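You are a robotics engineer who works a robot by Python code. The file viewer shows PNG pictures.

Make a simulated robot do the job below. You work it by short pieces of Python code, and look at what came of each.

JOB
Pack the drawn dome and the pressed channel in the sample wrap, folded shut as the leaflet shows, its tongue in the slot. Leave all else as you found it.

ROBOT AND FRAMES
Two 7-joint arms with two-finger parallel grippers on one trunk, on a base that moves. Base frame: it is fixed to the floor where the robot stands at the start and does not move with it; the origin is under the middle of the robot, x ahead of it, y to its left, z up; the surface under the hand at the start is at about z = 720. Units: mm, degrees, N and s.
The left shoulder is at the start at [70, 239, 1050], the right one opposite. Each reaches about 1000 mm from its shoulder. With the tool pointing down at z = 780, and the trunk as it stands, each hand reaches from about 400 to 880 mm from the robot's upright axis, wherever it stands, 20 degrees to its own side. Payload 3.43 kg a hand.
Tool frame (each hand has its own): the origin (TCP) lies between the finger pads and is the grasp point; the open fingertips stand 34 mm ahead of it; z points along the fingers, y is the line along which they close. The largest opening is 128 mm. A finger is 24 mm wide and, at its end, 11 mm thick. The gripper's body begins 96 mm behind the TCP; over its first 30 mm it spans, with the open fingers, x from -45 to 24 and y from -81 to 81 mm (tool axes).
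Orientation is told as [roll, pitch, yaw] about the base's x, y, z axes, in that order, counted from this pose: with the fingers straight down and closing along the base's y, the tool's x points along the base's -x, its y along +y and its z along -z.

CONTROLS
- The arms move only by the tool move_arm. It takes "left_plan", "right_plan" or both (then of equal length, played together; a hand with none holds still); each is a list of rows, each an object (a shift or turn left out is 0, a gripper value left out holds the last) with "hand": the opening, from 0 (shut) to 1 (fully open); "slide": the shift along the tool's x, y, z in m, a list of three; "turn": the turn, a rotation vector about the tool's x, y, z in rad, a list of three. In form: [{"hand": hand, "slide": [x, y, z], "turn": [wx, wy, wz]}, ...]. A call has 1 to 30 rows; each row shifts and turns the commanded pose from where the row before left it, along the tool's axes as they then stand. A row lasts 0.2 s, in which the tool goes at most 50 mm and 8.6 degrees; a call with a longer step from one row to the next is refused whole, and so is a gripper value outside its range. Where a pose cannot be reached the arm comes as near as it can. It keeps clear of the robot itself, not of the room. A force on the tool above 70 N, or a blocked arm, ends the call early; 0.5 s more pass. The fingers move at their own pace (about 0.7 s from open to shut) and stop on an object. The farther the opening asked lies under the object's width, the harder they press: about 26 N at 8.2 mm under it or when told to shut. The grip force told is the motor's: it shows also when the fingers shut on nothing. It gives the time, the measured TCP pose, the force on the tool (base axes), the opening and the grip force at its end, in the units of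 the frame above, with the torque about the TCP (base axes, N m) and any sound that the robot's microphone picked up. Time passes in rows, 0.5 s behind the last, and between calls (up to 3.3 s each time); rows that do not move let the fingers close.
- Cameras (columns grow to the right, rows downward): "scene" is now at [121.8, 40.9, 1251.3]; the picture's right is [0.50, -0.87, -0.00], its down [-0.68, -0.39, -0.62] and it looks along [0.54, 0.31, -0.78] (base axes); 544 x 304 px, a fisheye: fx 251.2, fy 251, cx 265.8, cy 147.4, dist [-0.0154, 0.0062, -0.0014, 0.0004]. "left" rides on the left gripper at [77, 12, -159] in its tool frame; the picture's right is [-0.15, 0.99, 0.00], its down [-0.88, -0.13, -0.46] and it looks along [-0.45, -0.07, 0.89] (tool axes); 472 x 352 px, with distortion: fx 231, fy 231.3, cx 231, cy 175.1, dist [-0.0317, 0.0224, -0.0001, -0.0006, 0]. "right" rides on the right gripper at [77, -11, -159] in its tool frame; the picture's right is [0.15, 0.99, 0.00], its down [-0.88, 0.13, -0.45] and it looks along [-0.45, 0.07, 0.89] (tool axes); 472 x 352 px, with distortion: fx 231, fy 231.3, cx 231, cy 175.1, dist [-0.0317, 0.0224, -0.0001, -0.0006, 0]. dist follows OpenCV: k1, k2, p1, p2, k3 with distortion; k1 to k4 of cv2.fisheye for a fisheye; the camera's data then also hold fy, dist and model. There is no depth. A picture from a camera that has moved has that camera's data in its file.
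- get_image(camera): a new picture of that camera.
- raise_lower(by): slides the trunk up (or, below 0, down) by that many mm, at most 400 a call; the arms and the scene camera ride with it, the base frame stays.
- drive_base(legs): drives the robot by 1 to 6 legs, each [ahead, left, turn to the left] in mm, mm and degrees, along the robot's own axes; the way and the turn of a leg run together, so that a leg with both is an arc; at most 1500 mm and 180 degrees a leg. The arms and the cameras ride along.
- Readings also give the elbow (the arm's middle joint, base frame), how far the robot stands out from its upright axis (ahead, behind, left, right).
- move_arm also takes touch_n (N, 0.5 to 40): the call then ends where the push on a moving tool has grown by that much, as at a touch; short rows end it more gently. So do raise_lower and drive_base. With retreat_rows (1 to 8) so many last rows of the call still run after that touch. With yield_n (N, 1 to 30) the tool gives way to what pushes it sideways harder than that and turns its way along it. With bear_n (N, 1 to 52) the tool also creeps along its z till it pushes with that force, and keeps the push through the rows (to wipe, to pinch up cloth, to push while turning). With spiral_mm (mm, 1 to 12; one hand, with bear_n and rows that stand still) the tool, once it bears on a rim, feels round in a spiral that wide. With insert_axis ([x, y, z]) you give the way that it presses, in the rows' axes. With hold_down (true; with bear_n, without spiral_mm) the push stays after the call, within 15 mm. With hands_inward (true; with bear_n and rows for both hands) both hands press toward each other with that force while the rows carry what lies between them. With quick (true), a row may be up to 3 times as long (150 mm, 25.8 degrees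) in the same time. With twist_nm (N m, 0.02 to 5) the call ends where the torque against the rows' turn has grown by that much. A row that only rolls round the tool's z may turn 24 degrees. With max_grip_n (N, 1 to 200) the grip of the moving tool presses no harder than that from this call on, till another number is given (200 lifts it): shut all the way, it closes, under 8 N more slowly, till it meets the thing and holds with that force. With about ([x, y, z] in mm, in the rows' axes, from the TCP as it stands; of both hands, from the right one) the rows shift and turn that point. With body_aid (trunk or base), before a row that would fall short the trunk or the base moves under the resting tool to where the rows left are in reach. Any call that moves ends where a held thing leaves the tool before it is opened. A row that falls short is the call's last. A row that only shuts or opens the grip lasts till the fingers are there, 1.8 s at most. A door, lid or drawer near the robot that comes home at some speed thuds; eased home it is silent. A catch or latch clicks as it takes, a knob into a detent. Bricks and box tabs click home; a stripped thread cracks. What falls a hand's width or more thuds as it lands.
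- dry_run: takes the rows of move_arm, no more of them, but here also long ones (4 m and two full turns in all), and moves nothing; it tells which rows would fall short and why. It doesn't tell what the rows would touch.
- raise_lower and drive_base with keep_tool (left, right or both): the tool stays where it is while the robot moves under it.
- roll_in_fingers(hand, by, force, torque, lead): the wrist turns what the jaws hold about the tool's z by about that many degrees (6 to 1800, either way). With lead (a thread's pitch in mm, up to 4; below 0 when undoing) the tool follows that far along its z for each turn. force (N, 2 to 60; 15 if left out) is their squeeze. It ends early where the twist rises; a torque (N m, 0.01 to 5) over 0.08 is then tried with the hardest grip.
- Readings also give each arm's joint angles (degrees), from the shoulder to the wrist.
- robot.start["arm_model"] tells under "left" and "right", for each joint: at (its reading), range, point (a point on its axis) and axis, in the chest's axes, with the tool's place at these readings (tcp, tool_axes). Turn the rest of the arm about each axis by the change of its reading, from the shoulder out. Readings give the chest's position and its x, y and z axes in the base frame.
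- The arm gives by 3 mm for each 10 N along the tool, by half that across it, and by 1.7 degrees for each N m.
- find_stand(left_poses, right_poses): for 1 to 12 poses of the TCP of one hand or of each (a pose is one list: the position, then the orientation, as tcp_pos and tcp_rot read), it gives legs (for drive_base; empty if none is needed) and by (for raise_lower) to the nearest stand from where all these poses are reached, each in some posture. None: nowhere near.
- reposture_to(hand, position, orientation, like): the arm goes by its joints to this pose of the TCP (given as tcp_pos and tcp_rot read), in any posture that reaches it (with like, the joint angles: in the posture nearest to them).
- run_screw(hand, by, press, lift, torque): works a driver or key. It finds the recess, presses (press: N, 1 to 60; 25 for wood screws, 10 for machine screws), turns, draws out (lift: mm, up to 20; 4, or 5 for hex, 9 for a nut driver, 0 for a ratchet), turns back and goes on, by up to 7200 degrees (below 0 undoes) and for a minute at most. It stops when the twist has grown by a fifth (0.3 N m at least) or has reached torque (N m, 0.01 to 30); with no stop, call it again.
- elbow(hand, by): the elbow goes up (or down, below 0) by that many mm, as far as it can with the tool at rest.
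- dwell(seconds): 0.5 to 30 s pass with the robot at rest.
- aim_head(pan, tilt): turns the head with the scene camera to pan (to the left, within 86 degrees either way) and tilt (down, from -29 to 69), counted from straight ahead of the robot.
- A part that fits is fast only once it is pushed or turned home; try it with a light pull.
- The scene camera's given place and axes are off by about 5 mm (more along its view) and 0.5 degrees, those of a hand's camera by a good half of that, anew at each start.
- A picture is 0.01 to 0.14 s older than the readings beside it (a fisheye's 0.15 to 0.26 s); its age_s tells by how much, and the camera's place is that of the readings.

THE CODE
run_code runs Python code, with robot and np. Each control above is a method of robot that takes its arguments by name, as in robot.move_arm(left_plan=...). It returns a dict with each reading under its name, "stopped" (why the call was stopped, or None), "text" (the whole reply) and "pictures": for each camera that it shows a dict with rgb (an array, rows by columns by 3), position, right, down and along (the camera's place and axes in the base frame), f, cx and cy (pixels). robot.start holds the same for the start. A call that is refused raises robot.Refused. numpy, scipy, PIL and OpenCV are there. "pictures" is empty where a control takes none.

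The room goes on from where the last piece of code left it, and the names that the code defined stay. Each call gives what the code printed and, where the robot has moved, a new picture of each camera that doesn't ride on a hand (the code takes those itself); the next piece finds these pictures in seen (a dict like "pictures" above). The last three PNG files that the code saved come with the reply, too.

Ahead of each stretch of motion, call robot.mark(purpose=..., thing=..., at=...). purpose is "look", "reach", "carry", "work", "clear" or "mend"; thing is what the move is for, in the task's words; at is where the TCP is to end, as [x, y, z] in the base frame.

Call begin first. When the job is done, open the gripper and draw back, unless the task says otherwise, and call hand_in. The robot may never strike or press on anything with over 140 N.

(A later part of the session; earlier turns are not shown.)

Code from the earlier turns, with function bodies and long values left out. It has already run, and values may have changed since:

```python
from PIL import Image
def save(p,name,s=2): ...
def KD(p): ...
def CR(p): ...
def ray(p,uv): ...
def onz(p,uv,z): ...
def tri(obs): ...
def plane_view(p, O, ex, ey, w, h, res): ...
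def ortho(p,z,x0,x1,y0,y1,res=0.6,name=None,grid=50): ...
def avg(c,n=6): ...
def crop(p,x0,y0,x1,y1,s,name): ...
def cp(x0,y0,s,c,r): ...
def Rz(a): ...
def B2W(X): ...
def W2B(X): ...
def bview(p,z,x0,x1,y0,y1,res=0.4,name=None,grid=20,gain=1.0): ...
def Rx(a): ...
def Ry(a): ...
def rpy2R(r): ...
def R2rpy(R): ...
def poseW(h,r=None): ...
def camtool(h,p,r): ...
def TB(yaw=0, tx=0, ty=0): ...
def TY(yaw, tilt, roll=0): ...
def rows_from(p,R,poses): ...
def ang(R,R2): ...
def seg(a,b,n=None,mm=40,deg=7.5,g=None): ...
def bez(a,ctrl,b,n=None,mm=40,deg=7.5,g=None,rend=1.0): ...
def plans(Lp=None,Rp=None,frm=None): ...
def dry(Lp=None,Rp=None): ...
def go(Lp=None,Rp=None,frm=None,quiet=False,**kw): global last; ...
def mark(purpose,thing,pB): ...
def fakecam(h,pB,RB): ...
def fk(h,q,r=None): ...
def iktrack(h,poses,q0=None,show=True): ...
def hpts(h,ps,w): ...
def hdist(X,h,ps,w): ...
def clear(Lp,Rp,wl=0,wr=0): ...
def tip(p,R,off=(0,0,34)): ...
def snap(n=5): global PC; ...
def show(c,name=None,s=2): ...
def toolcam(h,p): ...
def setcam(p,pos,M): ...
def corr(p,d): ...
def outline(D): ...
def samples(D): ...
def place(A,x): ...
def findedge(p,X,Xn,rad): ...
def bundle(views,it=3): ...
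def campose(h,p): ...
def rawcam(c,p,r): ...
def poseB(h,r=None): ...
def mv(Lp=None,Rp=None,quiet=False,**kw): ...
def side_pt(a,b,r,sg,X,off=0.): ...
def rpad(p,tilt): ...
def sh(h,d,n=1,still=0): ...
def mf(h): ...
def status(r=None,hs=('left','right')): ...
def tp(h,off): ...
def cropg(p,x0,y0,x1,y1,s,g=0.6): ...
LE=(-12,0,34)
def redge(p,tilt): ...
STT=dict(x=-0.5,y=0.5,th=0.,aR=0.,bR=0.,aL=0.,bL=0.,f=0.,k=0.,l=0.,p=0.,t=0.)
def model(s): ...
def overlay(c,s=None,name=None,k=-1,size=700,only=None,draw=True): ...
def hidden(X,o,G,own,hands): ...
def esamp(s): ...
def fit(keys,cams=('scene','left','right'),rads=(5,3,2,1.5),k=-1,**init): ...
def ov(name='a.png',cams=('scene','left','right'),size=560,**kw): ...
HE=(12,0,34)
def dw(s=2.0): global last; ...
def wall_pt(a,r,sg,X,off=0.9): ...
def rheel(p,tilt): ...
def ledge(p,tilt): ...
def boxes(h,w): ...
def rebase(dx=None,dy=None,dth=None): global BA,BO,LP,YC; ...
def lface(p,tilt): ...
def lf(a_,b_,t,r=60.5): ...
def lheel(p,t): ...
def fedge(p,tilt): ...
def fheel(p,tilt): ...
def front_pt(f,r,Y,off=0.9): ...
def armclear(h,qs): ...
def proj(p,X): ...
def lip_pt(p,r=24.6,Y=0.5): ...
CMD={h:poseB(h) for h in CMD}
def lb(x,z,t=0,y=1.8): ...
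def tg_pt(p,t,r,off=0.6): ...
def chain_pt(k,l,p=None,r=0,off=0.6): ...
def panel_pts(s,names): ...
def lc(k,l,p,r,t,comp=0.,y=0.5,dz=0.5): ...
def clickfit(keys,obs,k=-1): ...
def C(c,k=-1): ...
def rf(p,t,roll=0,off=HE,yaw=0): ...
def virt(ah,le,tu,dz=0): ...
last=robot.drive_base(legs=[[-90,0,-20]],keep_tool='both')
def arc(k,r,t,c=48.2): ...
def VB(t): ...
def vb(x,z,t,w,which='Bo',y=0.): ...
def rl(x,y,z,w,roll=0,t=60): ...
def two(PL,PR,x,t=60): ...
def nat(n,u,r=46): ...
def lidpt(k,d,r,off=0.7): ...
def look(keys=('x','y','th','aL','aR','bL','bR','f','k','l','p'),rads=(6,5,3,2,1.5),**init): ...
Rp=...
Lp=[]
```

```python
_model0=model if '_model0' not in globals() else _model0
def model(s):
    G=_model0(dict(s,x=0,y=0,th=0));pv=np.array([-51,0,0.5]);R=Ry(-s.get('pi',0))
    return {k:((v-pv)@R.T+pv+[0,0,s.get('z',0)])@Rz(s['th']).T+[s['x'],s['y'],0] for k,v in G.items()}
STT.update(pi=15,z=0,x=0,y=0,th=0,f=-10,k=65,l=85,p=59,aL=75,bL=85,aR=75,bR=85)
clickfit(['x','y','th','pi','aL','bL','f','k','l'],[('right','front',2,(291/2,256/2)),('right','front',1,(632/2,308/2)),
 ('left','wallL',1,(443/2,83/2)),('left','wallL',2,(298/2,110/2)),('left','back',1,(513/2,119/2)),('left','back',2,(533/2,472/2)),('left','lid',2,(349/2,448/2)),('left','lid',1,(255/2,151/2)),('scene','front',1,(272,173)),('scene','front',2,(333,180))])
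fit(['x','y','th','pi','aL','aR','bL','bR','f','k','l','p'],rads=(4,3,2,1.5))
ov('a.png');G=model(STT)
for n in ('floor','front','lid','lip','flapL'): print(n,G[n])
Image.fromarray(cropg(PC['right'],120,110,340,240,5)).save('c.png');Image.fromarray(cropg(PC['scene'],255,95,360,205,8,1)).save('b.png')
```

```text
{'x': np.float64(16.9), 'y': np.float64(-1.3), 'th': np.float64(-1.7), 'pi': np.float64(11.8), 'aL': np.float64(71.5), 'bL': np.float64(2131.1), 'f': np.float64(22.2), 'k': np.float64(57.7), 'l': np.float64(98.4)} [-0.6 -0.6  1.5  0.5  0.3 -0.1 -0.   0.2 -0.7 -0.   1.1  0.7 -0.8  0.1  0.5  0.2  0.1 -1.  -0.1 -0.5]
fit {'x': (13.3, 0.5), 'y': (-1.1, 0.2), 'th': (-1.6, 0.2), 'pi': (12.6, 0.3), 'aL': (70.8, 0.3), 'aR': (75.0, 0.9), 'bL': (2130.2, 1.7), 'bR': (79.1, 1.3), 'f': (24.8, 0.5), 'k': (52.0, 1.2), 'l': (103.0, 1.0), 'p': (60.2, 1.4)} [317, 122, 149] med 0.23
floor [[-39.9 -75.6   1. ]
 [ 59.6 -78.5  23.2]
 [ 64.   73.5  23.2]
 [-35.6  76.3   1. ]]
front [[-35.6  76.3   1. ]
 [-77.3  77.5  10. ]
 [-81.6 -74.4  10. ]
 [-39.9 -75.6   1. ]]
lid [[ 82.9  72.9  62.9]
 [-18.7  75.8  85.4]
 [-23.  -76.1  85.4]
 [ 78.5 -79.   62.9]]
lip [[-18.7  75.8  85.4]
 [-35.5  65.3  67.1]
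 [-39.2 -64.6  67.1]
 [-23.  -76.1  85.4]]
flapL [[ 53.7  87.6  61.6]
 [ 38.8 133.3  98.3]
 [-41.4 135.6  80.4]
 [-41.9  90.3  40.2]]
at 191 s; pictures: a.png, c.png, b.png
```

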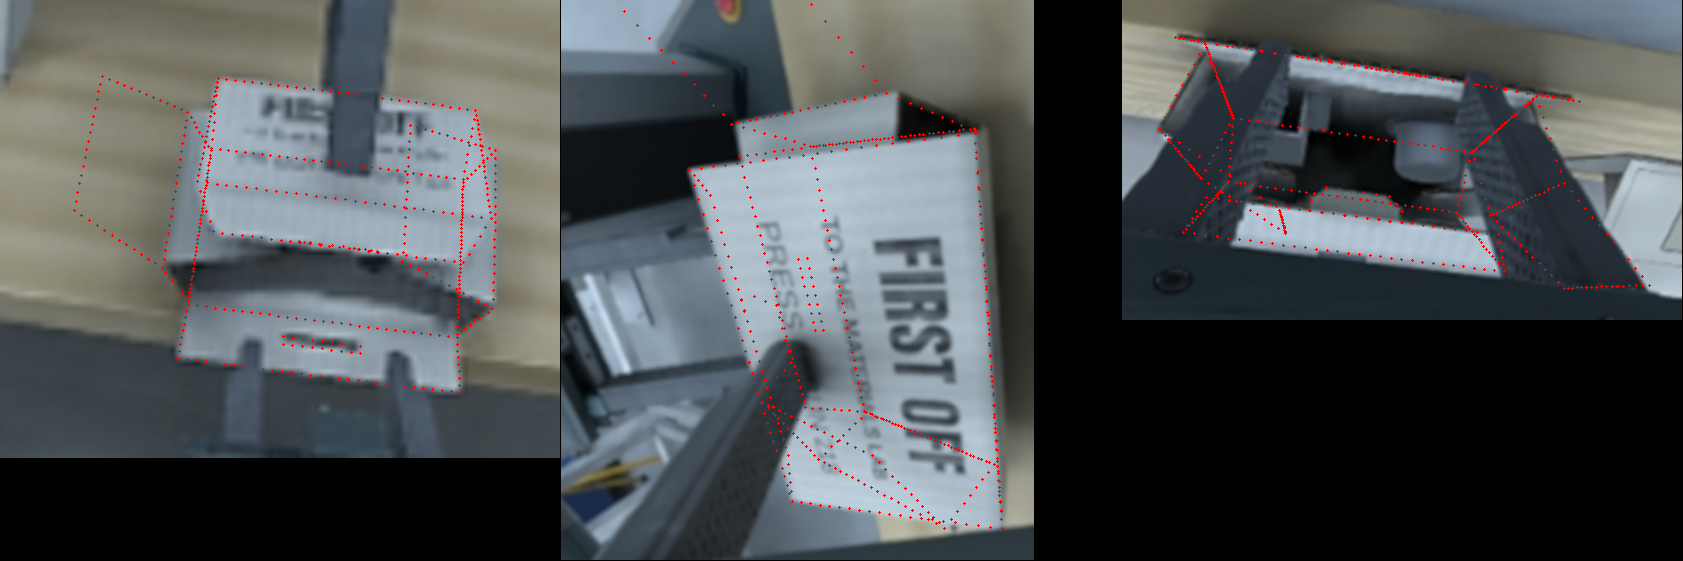

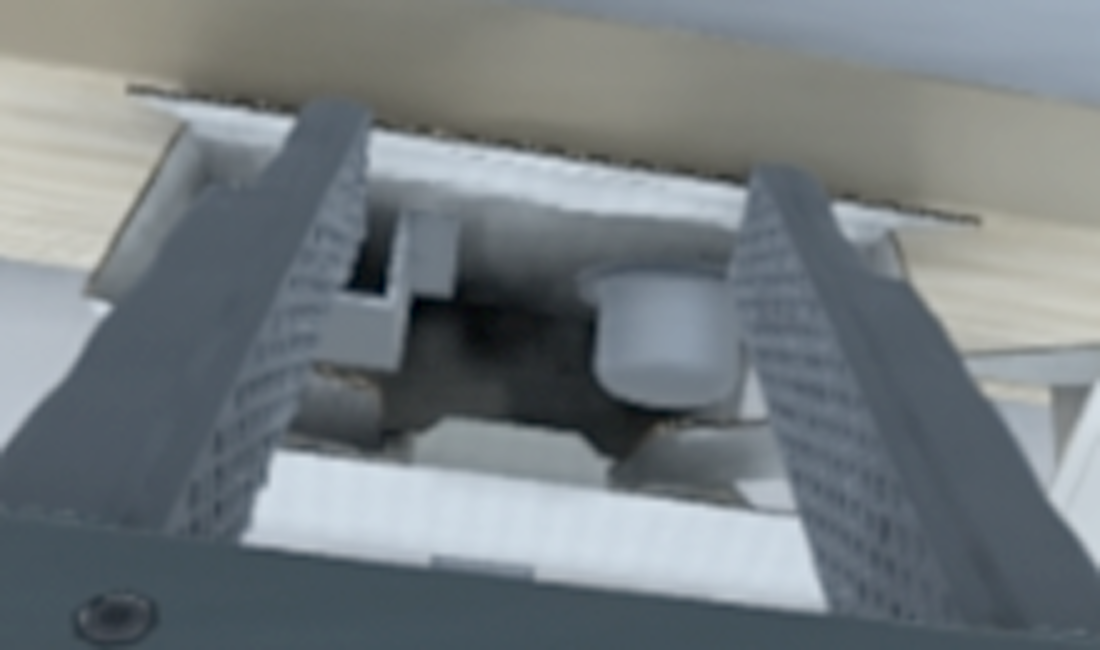

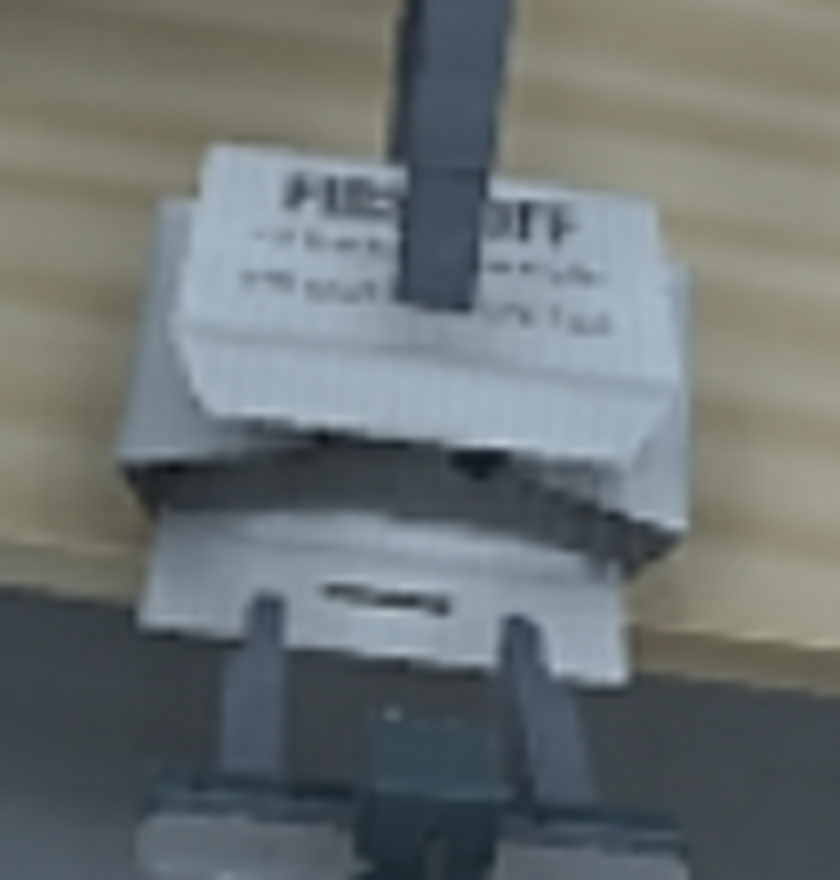

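```python
Rp=[]
for a in (15,22,30,39,48,56,61):
    e=np.array([-36-42.7*np.cos(np.radians(a)),1+42.7*np.sin(np.radians(a))]);Rp.append(rf((e[0]+0.1,0,e[1]-5.0),59))
Lp=[(CMD['left'][0]+np.array([15,-0.8,-2.5])*u,CMD['left'][1],94) for u in (0.15,0.4,0.7,0.9,1,1,1)]
mark('mend','front wall of the sample wrap',Rp[-1][0])
mv(Lp,Rp)
look(pi=0,x=15,k=60,l=90,aL=72,bL=80,aR=75,bR=80,f=61,p=60)
```

```text
t 192.4 stopped: None 
  left tcp [79.2 -1.  81.2] tip [62.1 -1.  51.9] F [0.  0.  0.4] mean None T [-0.01, 0.03, 0.01] g 94.2 0.1
     rpy [-30.4  -0.  -89.9] elbow [ 44. 303. 298.] j [ 85.  33. -88.  79. 114. -99. -19.]
  right tcp [-80.7   0.4  62.2] tip [-51.6   0.3  44.5] F [-1.3 -0.8  0.3] mean None T [-0.05, 0.02, -0.07] g 65.2 0.1
     rpy [ -0.6 -58.6   0.6] elbow [-186. -323.  181.] j [  70.    2. -104.  135.    8. -111.   98.]
     left meas-cmd [-1.5 -0.6 -0.1] [-0.   0.4  0.1]
     right meas-cmd [-1.1  0.4  1.1] [-0.3  0.4  0.1]
fit {'x': (17.5, 0.6), 'y': (-0.1, 0.2), 'th': (-1.1, 0.2), 'aL': (70.9, 0.4), 'aR': (72.8, 0.8), 'bL': (75.0, 0.6), 'bR': (69.9, 1.3), 'f': (62.1, 0.8), 'k': (57.7, 0.7), 'l': (93.8, 0.6), 'p': (59.3, 0.8)} [201, 131, 144] med 0.3
R heel [-57.9   0.3  34.3] LE [-45.4   0.4  54.8] L Bo [11.9 -1.1 81.3] Bi [21.4 -1.1 75.7] A [102.7  -1.   28.1]
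at 192 s; pictures: scene, a.png, b.png, c.png
```

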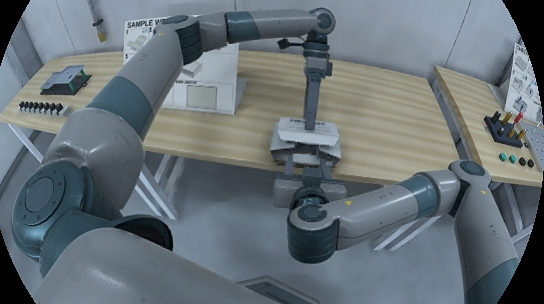

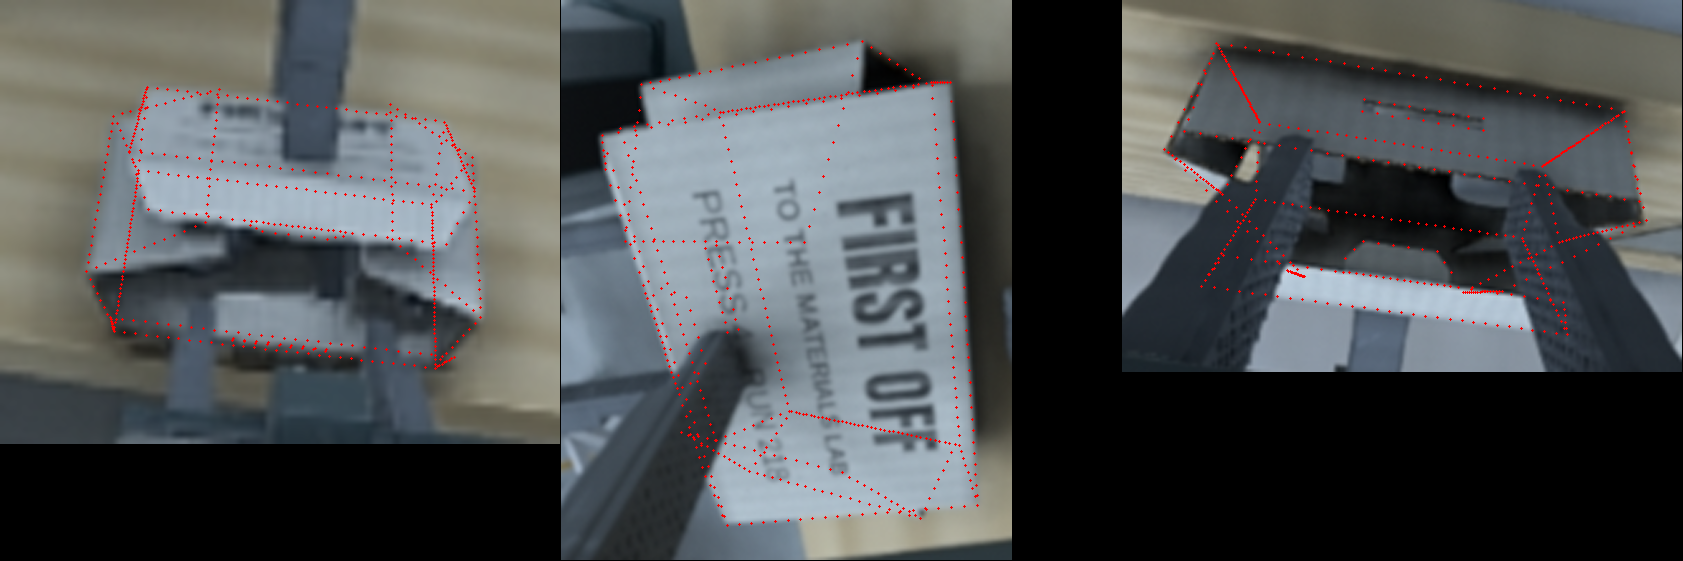

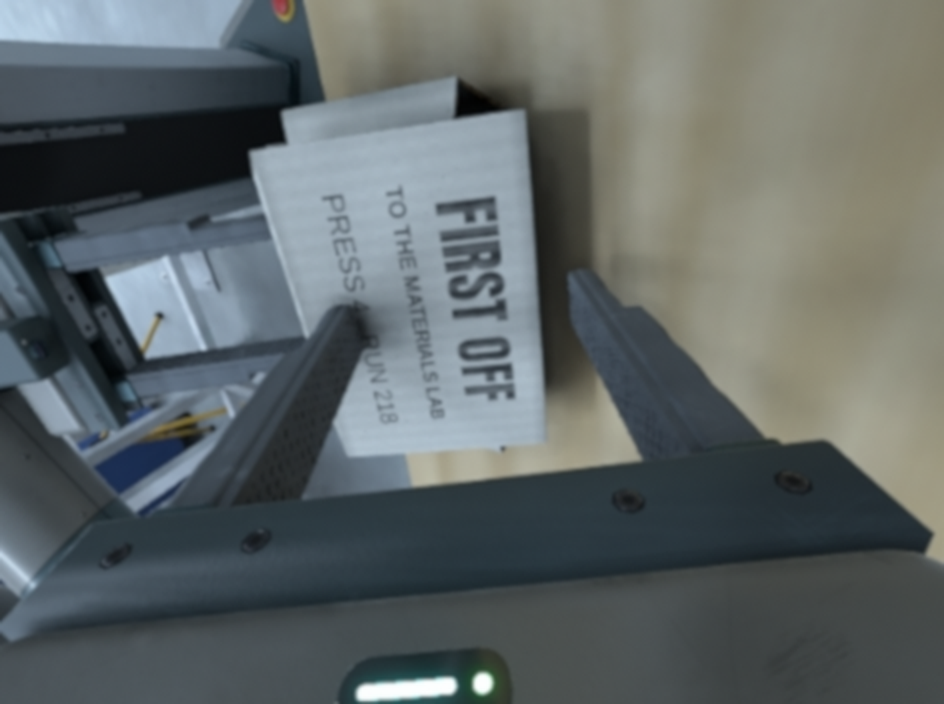

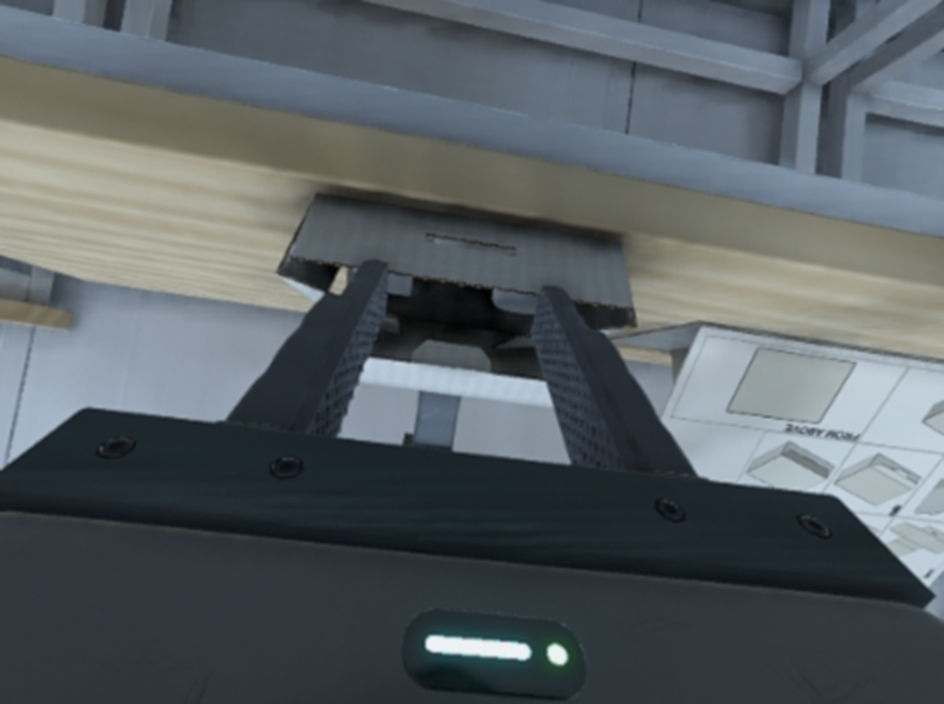

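```python
Rp=[rf((-66,0,34),59),rf((-78,0,32),58),rf((-83,0,28),57)]
mark('reach','front wall of the sample wrap',rf((-60,0,2.5),59)[0])
mv(None,Rp)
look(f=56,bL=86,bR=84)
G=model(STT)
for n in ('front','lid','lip','tongue','flapL','flapR'): print(n,G[n])
```

```text
t 193.5 stopped: None 
  left tcp [79.2 -1.1 81.2] tip [62.1 -1.2 51.9] F [-0.4  0.3  1.3] mean None T [0.0, 0.03, 0.01] g 94.2 0.4
  right tcp [-105.    -0.8   56.3] tip [-76.5  -0.7  37.8] F [-0.1  0.1  0.2] mean None T [0.01, -0.05, 0.01] g 65.2 0.0
     rpy [  0.1 -57.    0.1] elbow [-188. -319.  167.] j [  69.    2. -106.  138.    8. -114.  100.]
     right meas-cmd [-0.1 -0.8 -0.3] [0.1 0.  0.2]
fit {'x': (17.8, 0.5), 'y': (-0.4, 0.2), 'th': (-1.0, 0.2), 'aL': (70.5, 0.4), 'aR': (72.0, 0.9), 'bL': (96.5, 0.5), 'bR': (94.2, 1.5), 'f': (59.0, 0.8), 'k': (58.2, 0.6), 'l': (93.6, 0.5), 'p': (59.0, 0.8)} [285, 126, 174] med 0.32
R heel [-83.1  -0.7  27.7] LE [-70.   -0.7  47.8] L Bo [11.9 -1.3 81.2] Bi [21.4 -1.3 75.6] A [102.7  -1.1  28.1]
front [[-31.9  76.5   1. ]
 [-53.9  76.9  37.6]
 [-56.5 -75.1  37.6]
 [-34.6 -75.4   1. ]]
lid [[ 93.3  74.3  38.4]
 [  1.7  75.9  87.5]
 [ -1.  -76.   87.5]
 [ 90.6 -77.7  38.4]]
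lip [[  1.7  75.9  87.5]
 [-19.7  65.3  74.9]
 [-22.  -64.7  74.9]
 [ -1.  -76.   87.5]]
tongue [[-20.4  20.8  74.9]
 [-18.   20.8  69.5]
 [-14.7  14.7  62. ]
 [-15.2 -14.3  62. ]
 [-18.7 -20.2  69.5]
 [-21.2 -20.2  74.9]]
flapL [[ 68.4  88.8  40.7]
 [ 59.4  30.5  54.1]
 [-22.8  31.9  54.1]
 [-29.6  90.5  40.7]]
flapR [[ 65.2 -90.2  41.1]
 [ 58.3 -31.8  55.3]
 [-23.9 -30.3  55.3]
 [-32.8 -88.5  41.1]]
at 193 s; pictures: scene, a.png, b.png, c.png
```

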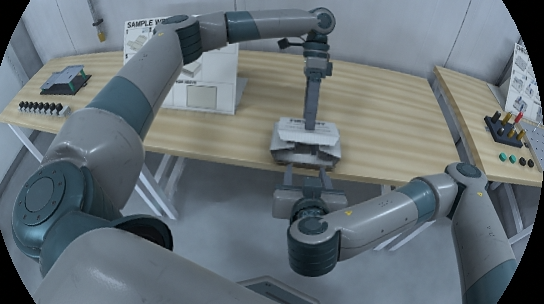

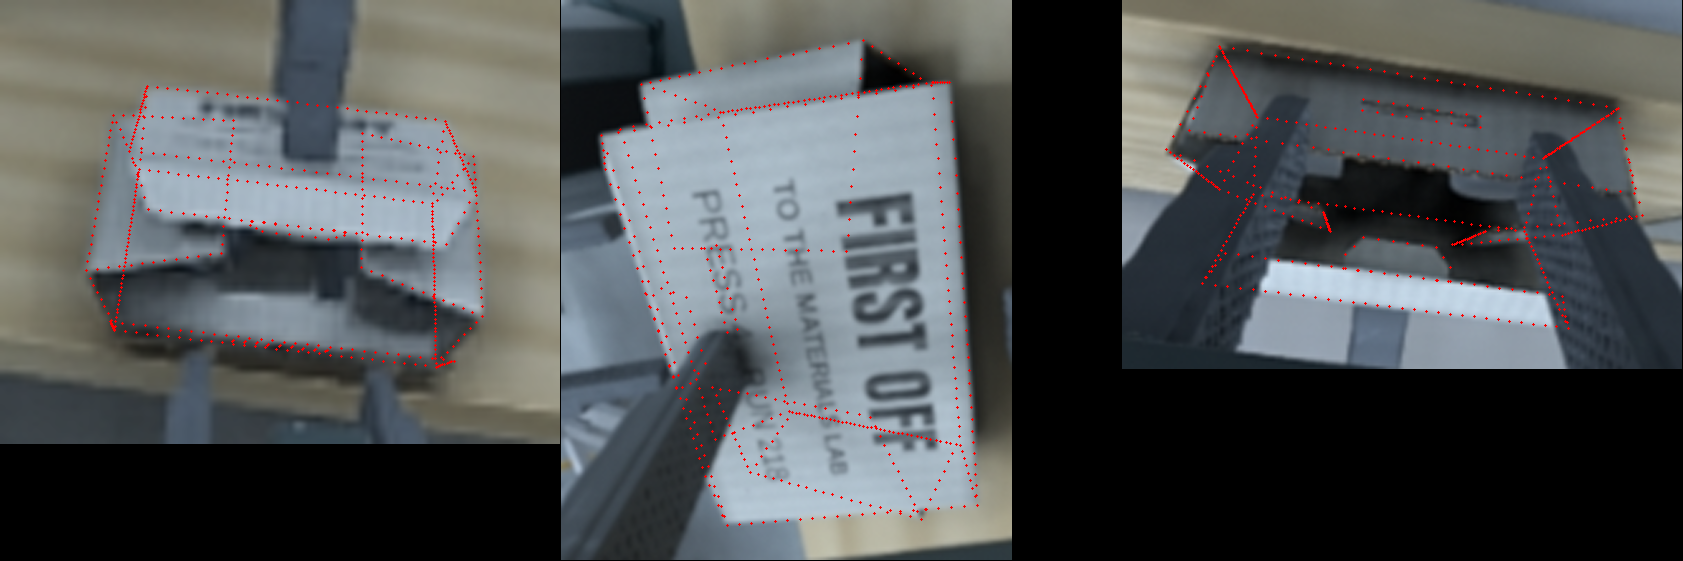

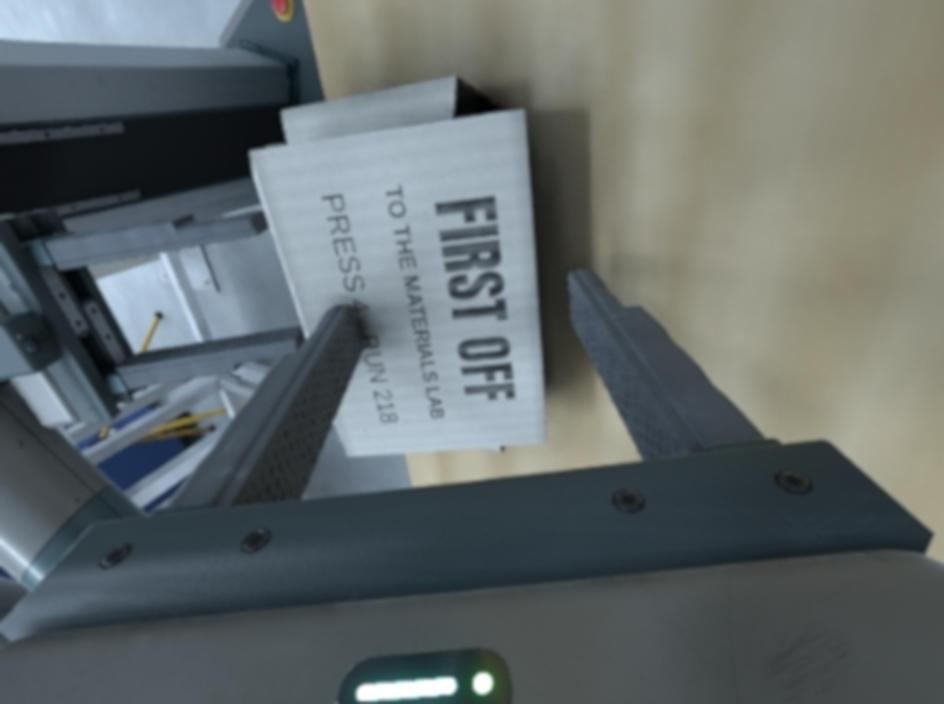

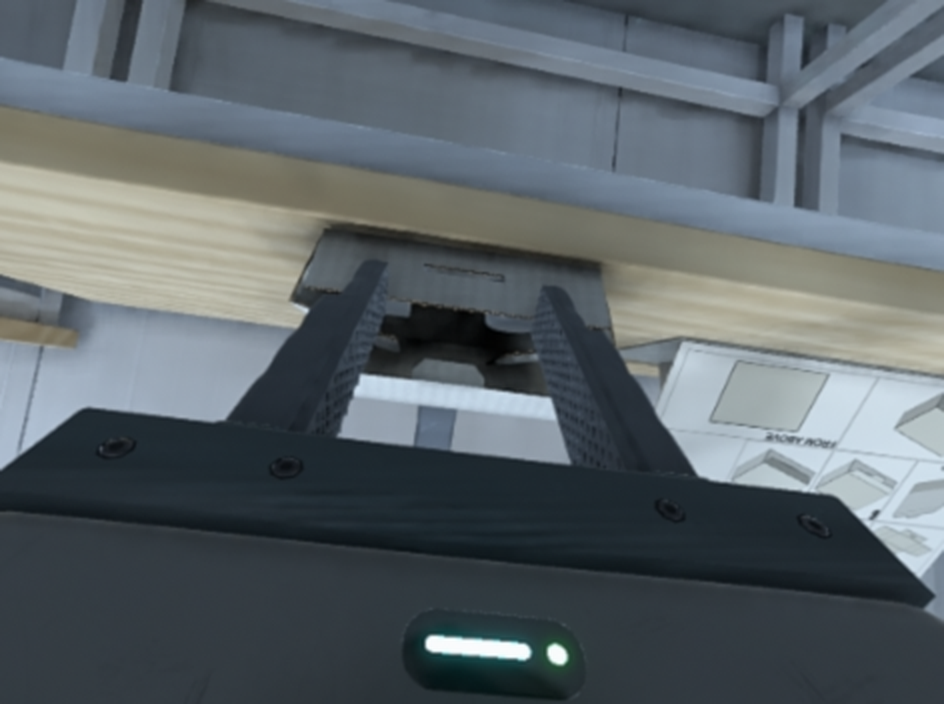

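```python
rebase()
print(CMD['right'][0]+CMD['right'][1]@np.array(HE),CMD['left'][0]+CMD['left'][1]@np.array([0,-47,34]))
Rp=[rf((-101,0,14),58),rf((-96,0,4.5),59),rf((-86,0,2.3),60)]+[rf((x,0,22.8),60,off=LE) for x in (-66,-63.5,-61,-58.5,-56,-53.5,-51.3)]
Lp=[CMD['left']]*2
for u,w in ((0,91),(0.08,87.5),(0.22,84),(0.38,84),(0.54,84),(0.7,84),(0.86,84),(1,84)):
    q=lidpt(58+32*u,180-(28.4-4.2*u),80);Lp.append(vb(q[0]+1.2,q[1],30,w,'Bi',0.5))
clear(Lp,Rp,84,65)
mark('work','front and back wall of the sample wrap',Rp[-1][0])
mv(Lp+[Lp[-1]]*2,Rp)
look(k=89,l=67,f=90,bL=92,bR=91)
G=model(STT)
for n in ('front','lid','lip','tongue'): print(n,G[n])
```

```text
[-100.8   -1.4   28. ] [ 5.3  0.1 75.4]
min clearance hand-hand, L-leaflet, R-leaflet, L z, R z: [ 66.5 102.2 228.6  25.4   2. ]
t 196.1 stopped: None 
  left tcp [33.3 -0.8 88.1] tip [16.4 -0.9 58.6] F [2.7 0.1 2.2] mean [2.83, -0.01, 1.76] T [-0.01, -0.16, 0.0] g 84.9 0.4
     rpy [-29.8  -0.  -89.7] elbow [ 23. 316. 304.] j [ 85.  34. -88.  86. 115. -97. -14.]
  right tcp [-88.4  -0.1  30.3] tip [-59.   -0.   13.2] F [-3.8  0.1 -0.6] mean [-3.72, -0.31, -0.1] T [-0.01, 0.0, -0.03] g 65.2 0.1
     rpy [  0.  -59.8   0.1] elbow [-206. -325.  167.] j [  69.    2. -109.  131.    3. -108.  100.]
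     left meas-cmd [ 0.4 -1.3  1.4] [-0.  -0.2  0.3]
     right meas-cmd [-1.7 -0.1  0.9] [0.  0.2 0.2]
fit {'x': (-2.7, 0.2), 'y': (0.6, 0.1), 'th': (0.3, 0.1), 'aL': (67.8, 0.3), 'aR': (74.0, 1.4), 'bL': (107.6, 0.4), 'bR': (96.3, 2.0), 'f': (97.7, 2.6), 'k': (84.6, 0.4), 'l': (70.7, 0.5), 'p': (56.1, 1.3)} [275, 166, 128] med 0.32
R heel [-65.1  -0.    2.8] LE [-53.   -0.   23.6] L Bo [-30.   -1.1  85.2] Bi [-20.4  -1.1  79.7] A [53.2 -0.7 37.5]
front [[-54.1  76.3   1. ]
 [-48.4  76.4  43.3]
 [-47.5 -75.6  43.3]
 [-53.3 -75.7   1. ]]
lid [[ 52.   77.   44.8]
 [-42.5  76.4  88.3]
 [-41.6 -75.6  88.3]
 [ 52.9 -75.   44.8]]
lip [[-42.5  76.4  88.3]
 [-63.4  65.3  75.5]
 [-62.6 -64.7  75.5]
 [-41.6 -75.6  88.3]]
tongue [[-63.1  20.8  75.5]
 [-60.6  20.8  70.1]
 [-57.1  14.8  62.6]
 [-57.  -14.2  62.6]
 [-60.4 -20.2  70.1]
 [-62.9 -20.2  75.5]]
at 196 s; pictures: scene, a.png, b.png, c.png
```

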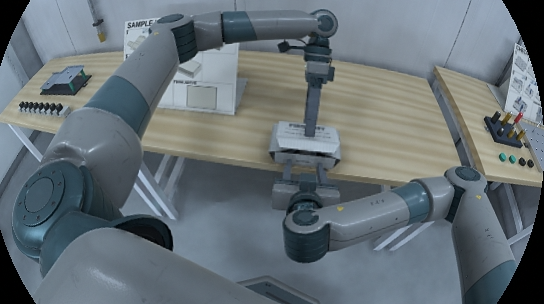

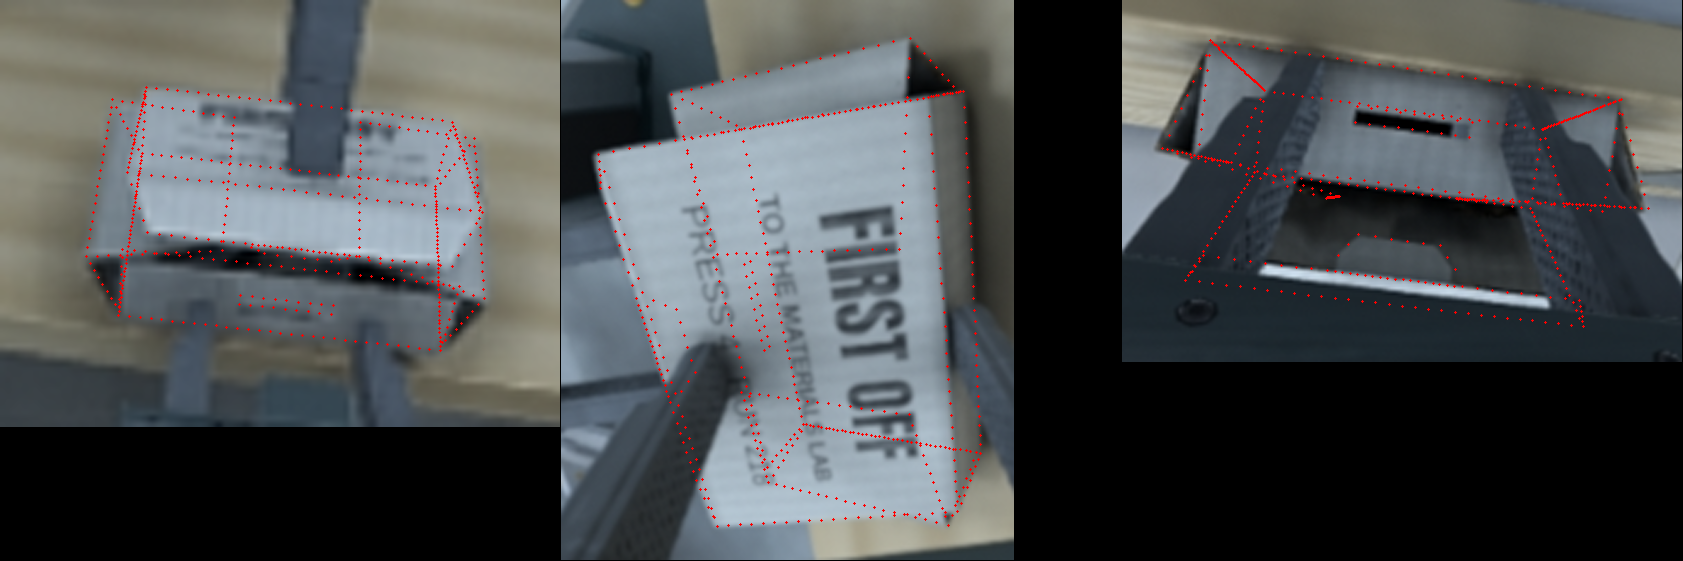

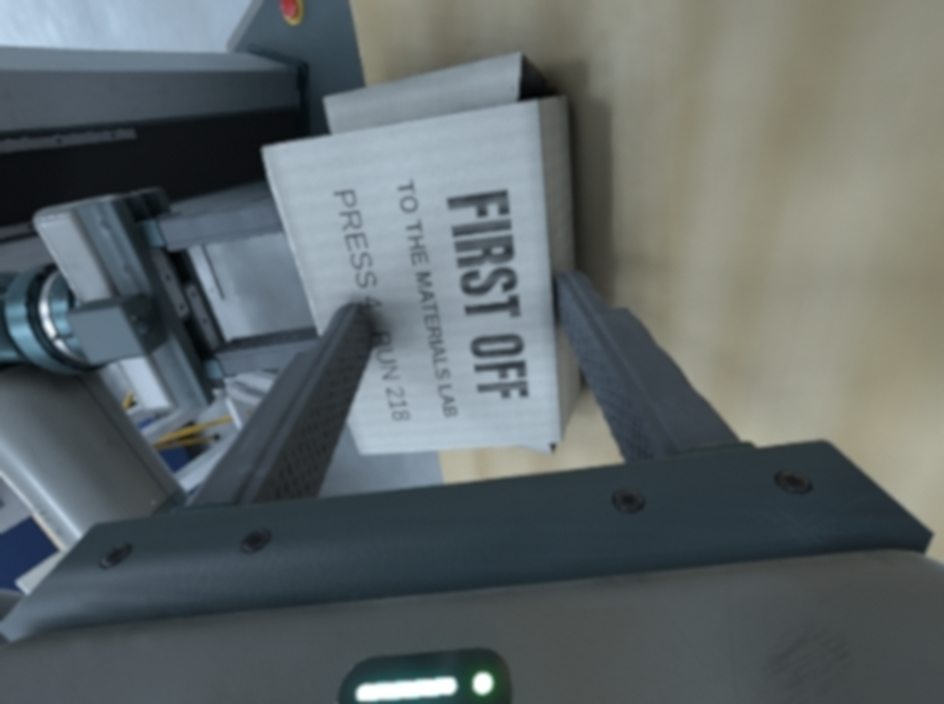

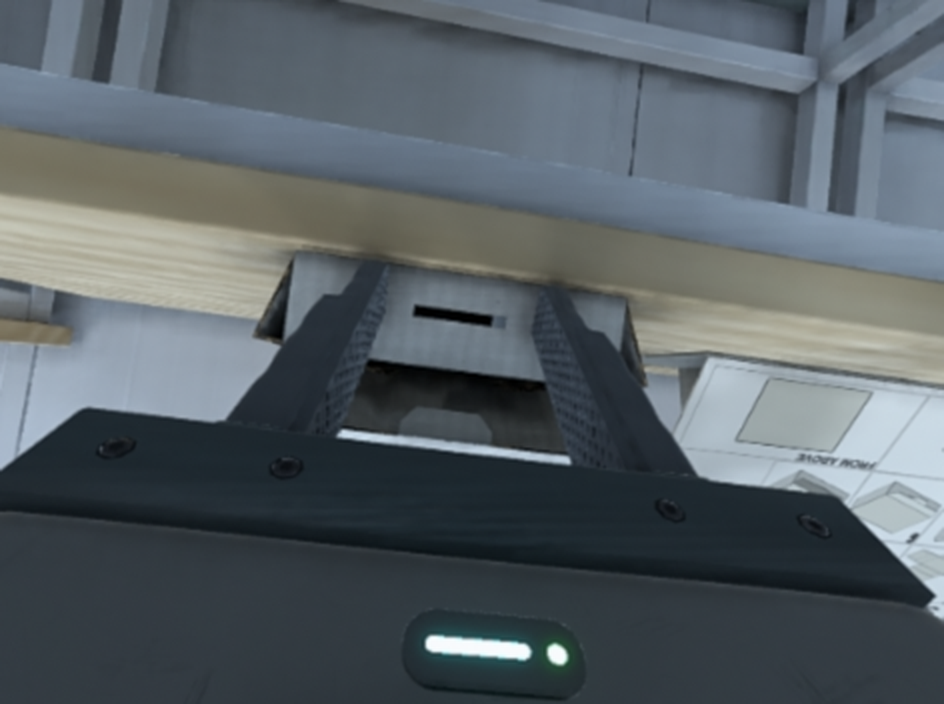

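```python
A0=CMD['left'][0]+CMD['left'][1]@np.array([0,42,34]);print(A0)
Lp=[vb(A0[0],A0[2],t,84,'A',1.0) for t in (28,25,22,19,16,13.5,12)]
clear(Lp,[CMD['right']],84,65)
mark('work','lid of the sample wrap',Lp[-1][0])
mv(Lp+[Lp[-1]]*2,None)
look(keys=('x','y','th','aL','aR','f','k','l','p','t'),k=85,l=88,f=94,bL=108,bR=103,p=58)
G=model(STT)
for n in ('front','slot','lid','lip','tongue'): print(n,G[n])
Image.fromarray(cropg(PC['right'],120,110,340,240,5)).save('c.png')
```

```text
[52.3  0.5 36.2]
min clearance hand-hand, L-leaflet, R-leaflet, L z, R z: [ 39.2 114.4 228.6  31.1   2. ]
t 198.1 stopped: None 
  left tcp [18.6  0.6 79.9] tip [11.6  0.3 46.7] F [ 2.2 -0.6  0.3] mean [1.23, -0.08, -0.02] T [0.01, -0.07, 0.01] g 84.9 0.6
     rpy [-12.   -0.4 -89.7] elbow [ 16. 337. 319.] j [ 88.  37. -90. 104. 100. -90.  -2.]
  right tcp [-87.6  -0.9  28.8] tip [-58.2  -0.9  11.7] F [-1.3  0.5 -1.5] mean [-1.71, -0.04, -0.41] T [-0.02, 0.05, 0.0] g 65.2 0.1
     left meas-cmd [ 0.4 -0.4  1.7] [-0.4 -0.   0.3]
fit {'x': (-4.5, 0.5), 'y': (1.6, 0.2), 'th': (0.3, 0.2), 'aL': (67.7, 0.4), 'aR': (72.1, 0.5), 'f': (90.8, 6.5), 'k': (82.7, 0.7), 'l': (90.9, 0.8), 'p': (55.6, 1.2), 't': (85.3, 4.1)} [236, 133, 88] med 0.4
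R heel [-64.3  -0.9   1.3] LE [-52.2  -0.9  22.1] L Bo [-40.7   0.2  57.8] Bi [-30.    0.2  55.5] A [53.1  0.5 37.9]
front [[-55.9  77.4   1. ]
 [-55.2  77.4  43.7]
 [-54.6 -74.6  43.7]
 [-55.2 -74.6   1. ]]
slot [[-55.4  22.7  17.2]
 [-55.3  22.7  22.8]
 [-55.1 -19.9  22.8]
 [-55.2 -19.9  17.2]]
lid [[ 51.7  77.9  44.6]
 [-51.6  77.4  56.2]
 [-51.  -74.6  56.2]
 [ 52.4 -74.1  44.6]]
lip [[-51.6  77.4  56.2]
 [-67.7  66.3  37.5]
 [-67.1 -63.7  37.5]
 [-51.  -74.6  56.2]]
tongue [[-67.5  21.8  37.5]
 [-63.2  21.9  33.3]
 [-57.5  15.9  27.4]
 [-57.3 -13.1  27.4]
 [-63.1 -19.1  33.3]
 [-67.3 -19.2  37.5]]
at 198 s; pictures: scene, a.png, b.png, c.png
```

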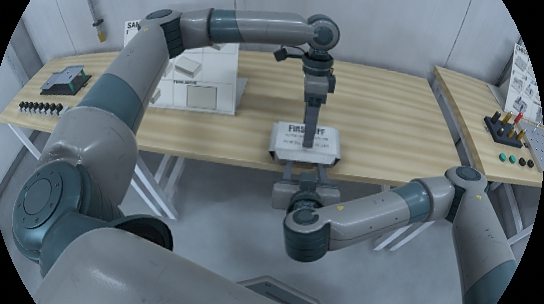

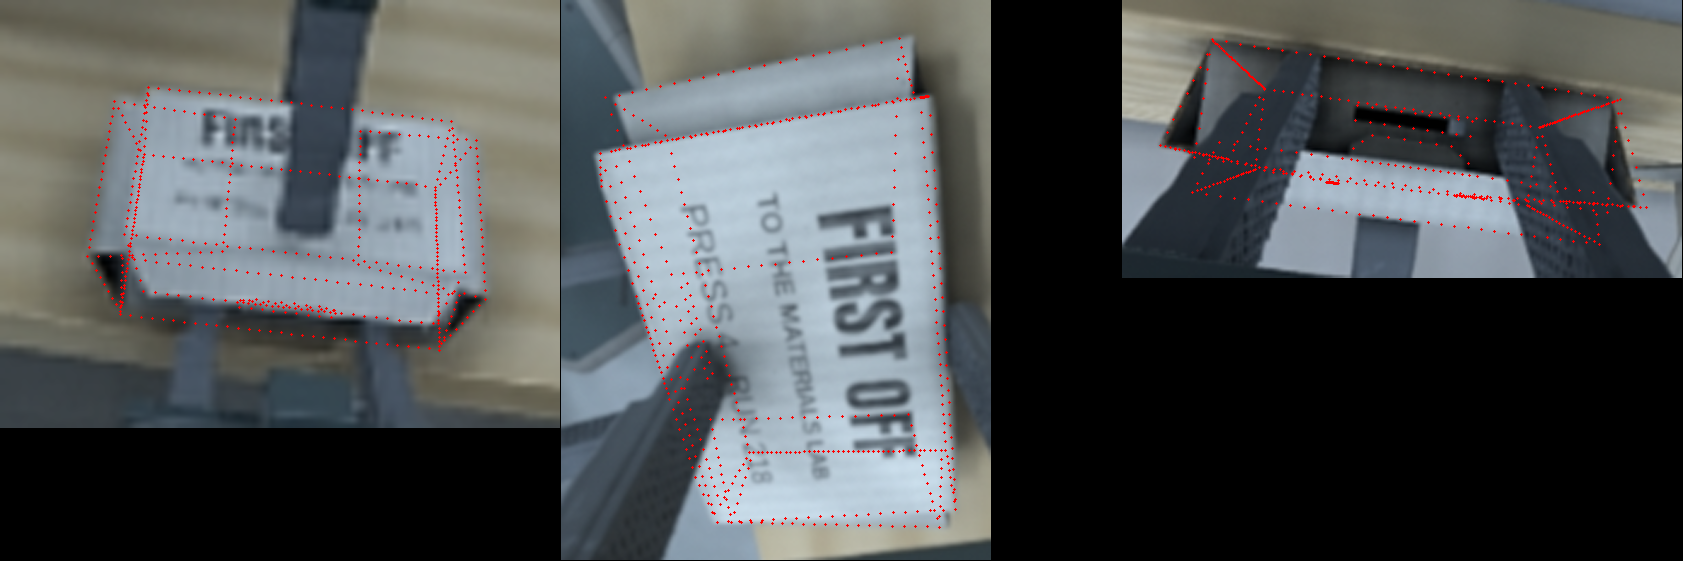

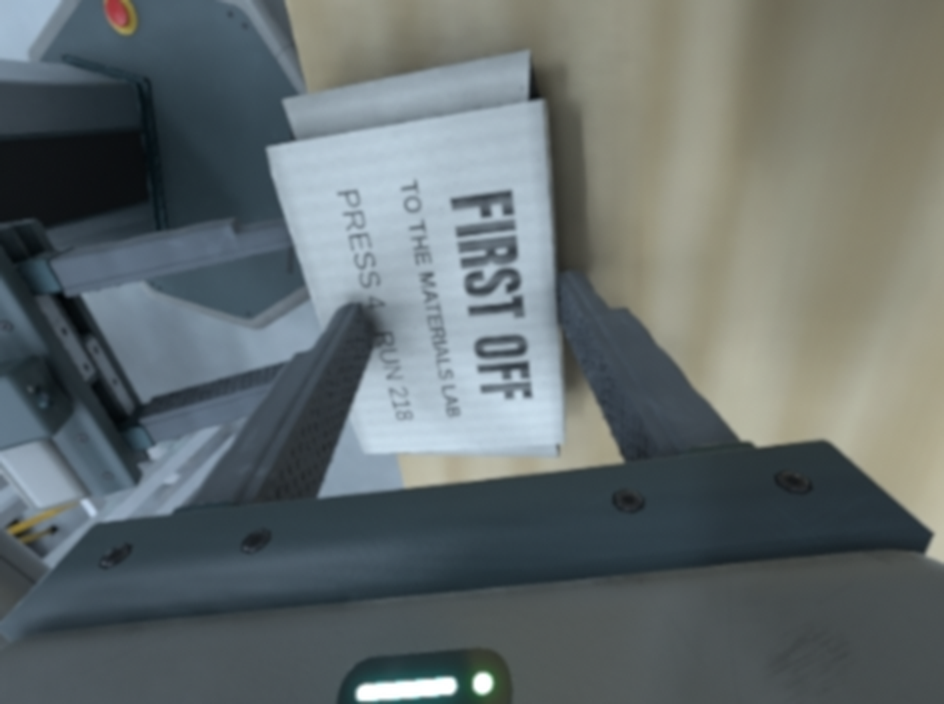

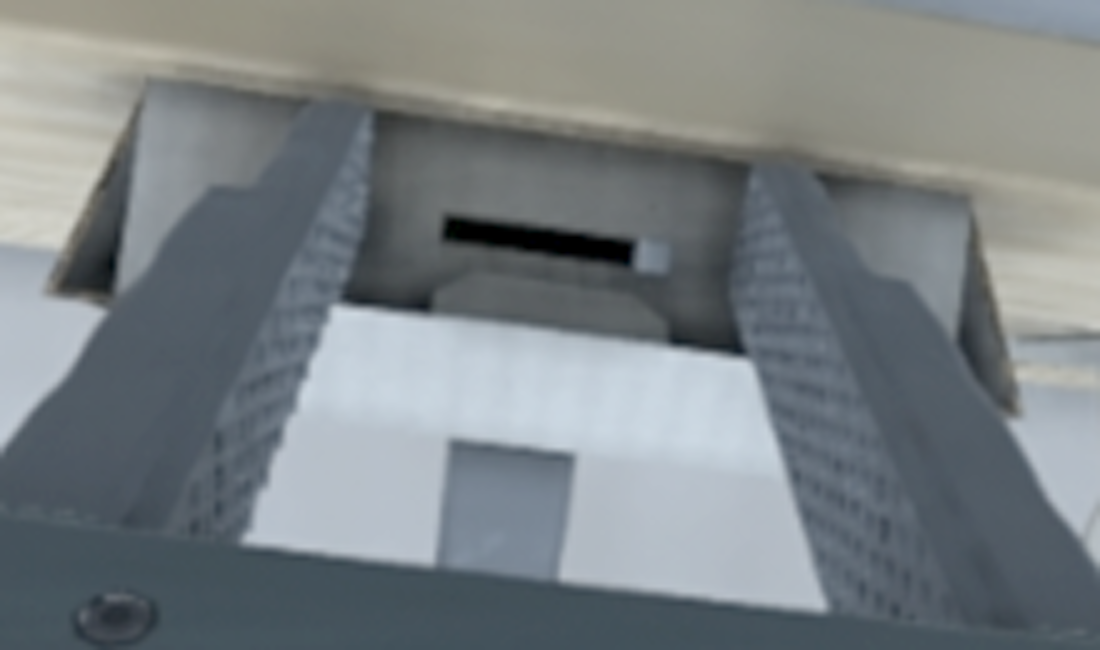

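```python
Lp=[vb(A0[0]-0.3,A0[2],10,84,'A',1.2),vb(A0[0]-0.6,A0[2],8.2,84,'A',1.2)]
Rp=[rf((-52.6,0.6,22.0),60,off=LE)]
mv(Lp+[Lp[-1]]*2,Rp)
look(keys=('x','y','th','aL','aR','f','k','l','p','t'),rads=(4,3,2,1.5),l=94.5,f=93,bL=108,bR=104)
G=model(STT)
for n in ('front','slot','lid','lip','tongue'): print(n,G[n][:3])
Image.fromarray(cropg(PC['right'],120,110,340,240,5)).save('c.png')
```

```text
t 198.9 stopped: None 
  left tcp [15.4 -1.5 75.9] tip [10.5 -1.8 42.2] F [ 1.2 -0.3  0. ] mean [1.15, 0.22, -0.1] T [0.03, -0.04, 0.02] g 84.7 0.6
     rpy [ -8.3  -0.4 -89.6] elbow [ 15. 339. 326.] j [ 89.  38. -91. 107.  97. -88.   1.]
  right tcp [-89.8  -0.8  28.7] tip [-60.4  -0.8  11.8] F [-2.   0.1  1.1] mean [-1.71, -0.22, 0.86] T [-0.01, -0.03, -0.03] g 65.2 0.0
     rpy [  0. -60.   0.] elbow [-206. -325.  164.] j [  68.    2. -109.  130.    3. -108.  101.]
     left meas-cmd [ 0.4 -2.7  0. ] [-0.4  0.1  0.4]
     right meas-cmd [-1.8 -1.4  0.1] [ 0. -0.  0.]
fit {'x': (-2.1, 0.5), 'y': (-0.2, 0.1), 'th': (0.1, 0.2), 'aL': (68.4, 0.3), 'aR': (73.3, 0.5), 'f': (90.8, 7.8), 'k': (87.2, 0.8), 'l': (89.9, 0.8), 'p': (59.1, 1.3), 't': (70.2, 3.0)} [203, 136, 67] med 0.38
R heel [-66.3  -0.8   1.4] LE [-54.4  -0.8  22.1] L Bo [-42.3  -2.1  50. ] Bi [-31.4  -2.   48.4] A [52.4 -1.5 36.1]
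front [[-53.2  75.8   1. ]
 [-52.6  75.8  43.7]
 [-52.3 -76.2  43.7]]
slot [[-52.9  21.1  17.2]
 [-52.8  21.1  22.8]
 [-52.7 -21.5  22.8]]
lid [[ 51.   75.9  44.9]
 [-52.9  75.8  50.2]
 [-52.6 -76.2  50.2]]
lip [[-52.9  75.8  50.2]
 [-66.6  64.8  29.8]
 [-66.4 -65.2  29.8]]
tongue [[-66.5  20.3  29.8]
 [-62.9  20.3  25. ]
 [-58.1  14.3  18.4]]
at 199 s; pictures: scene, a.png, b.png, c.png
```

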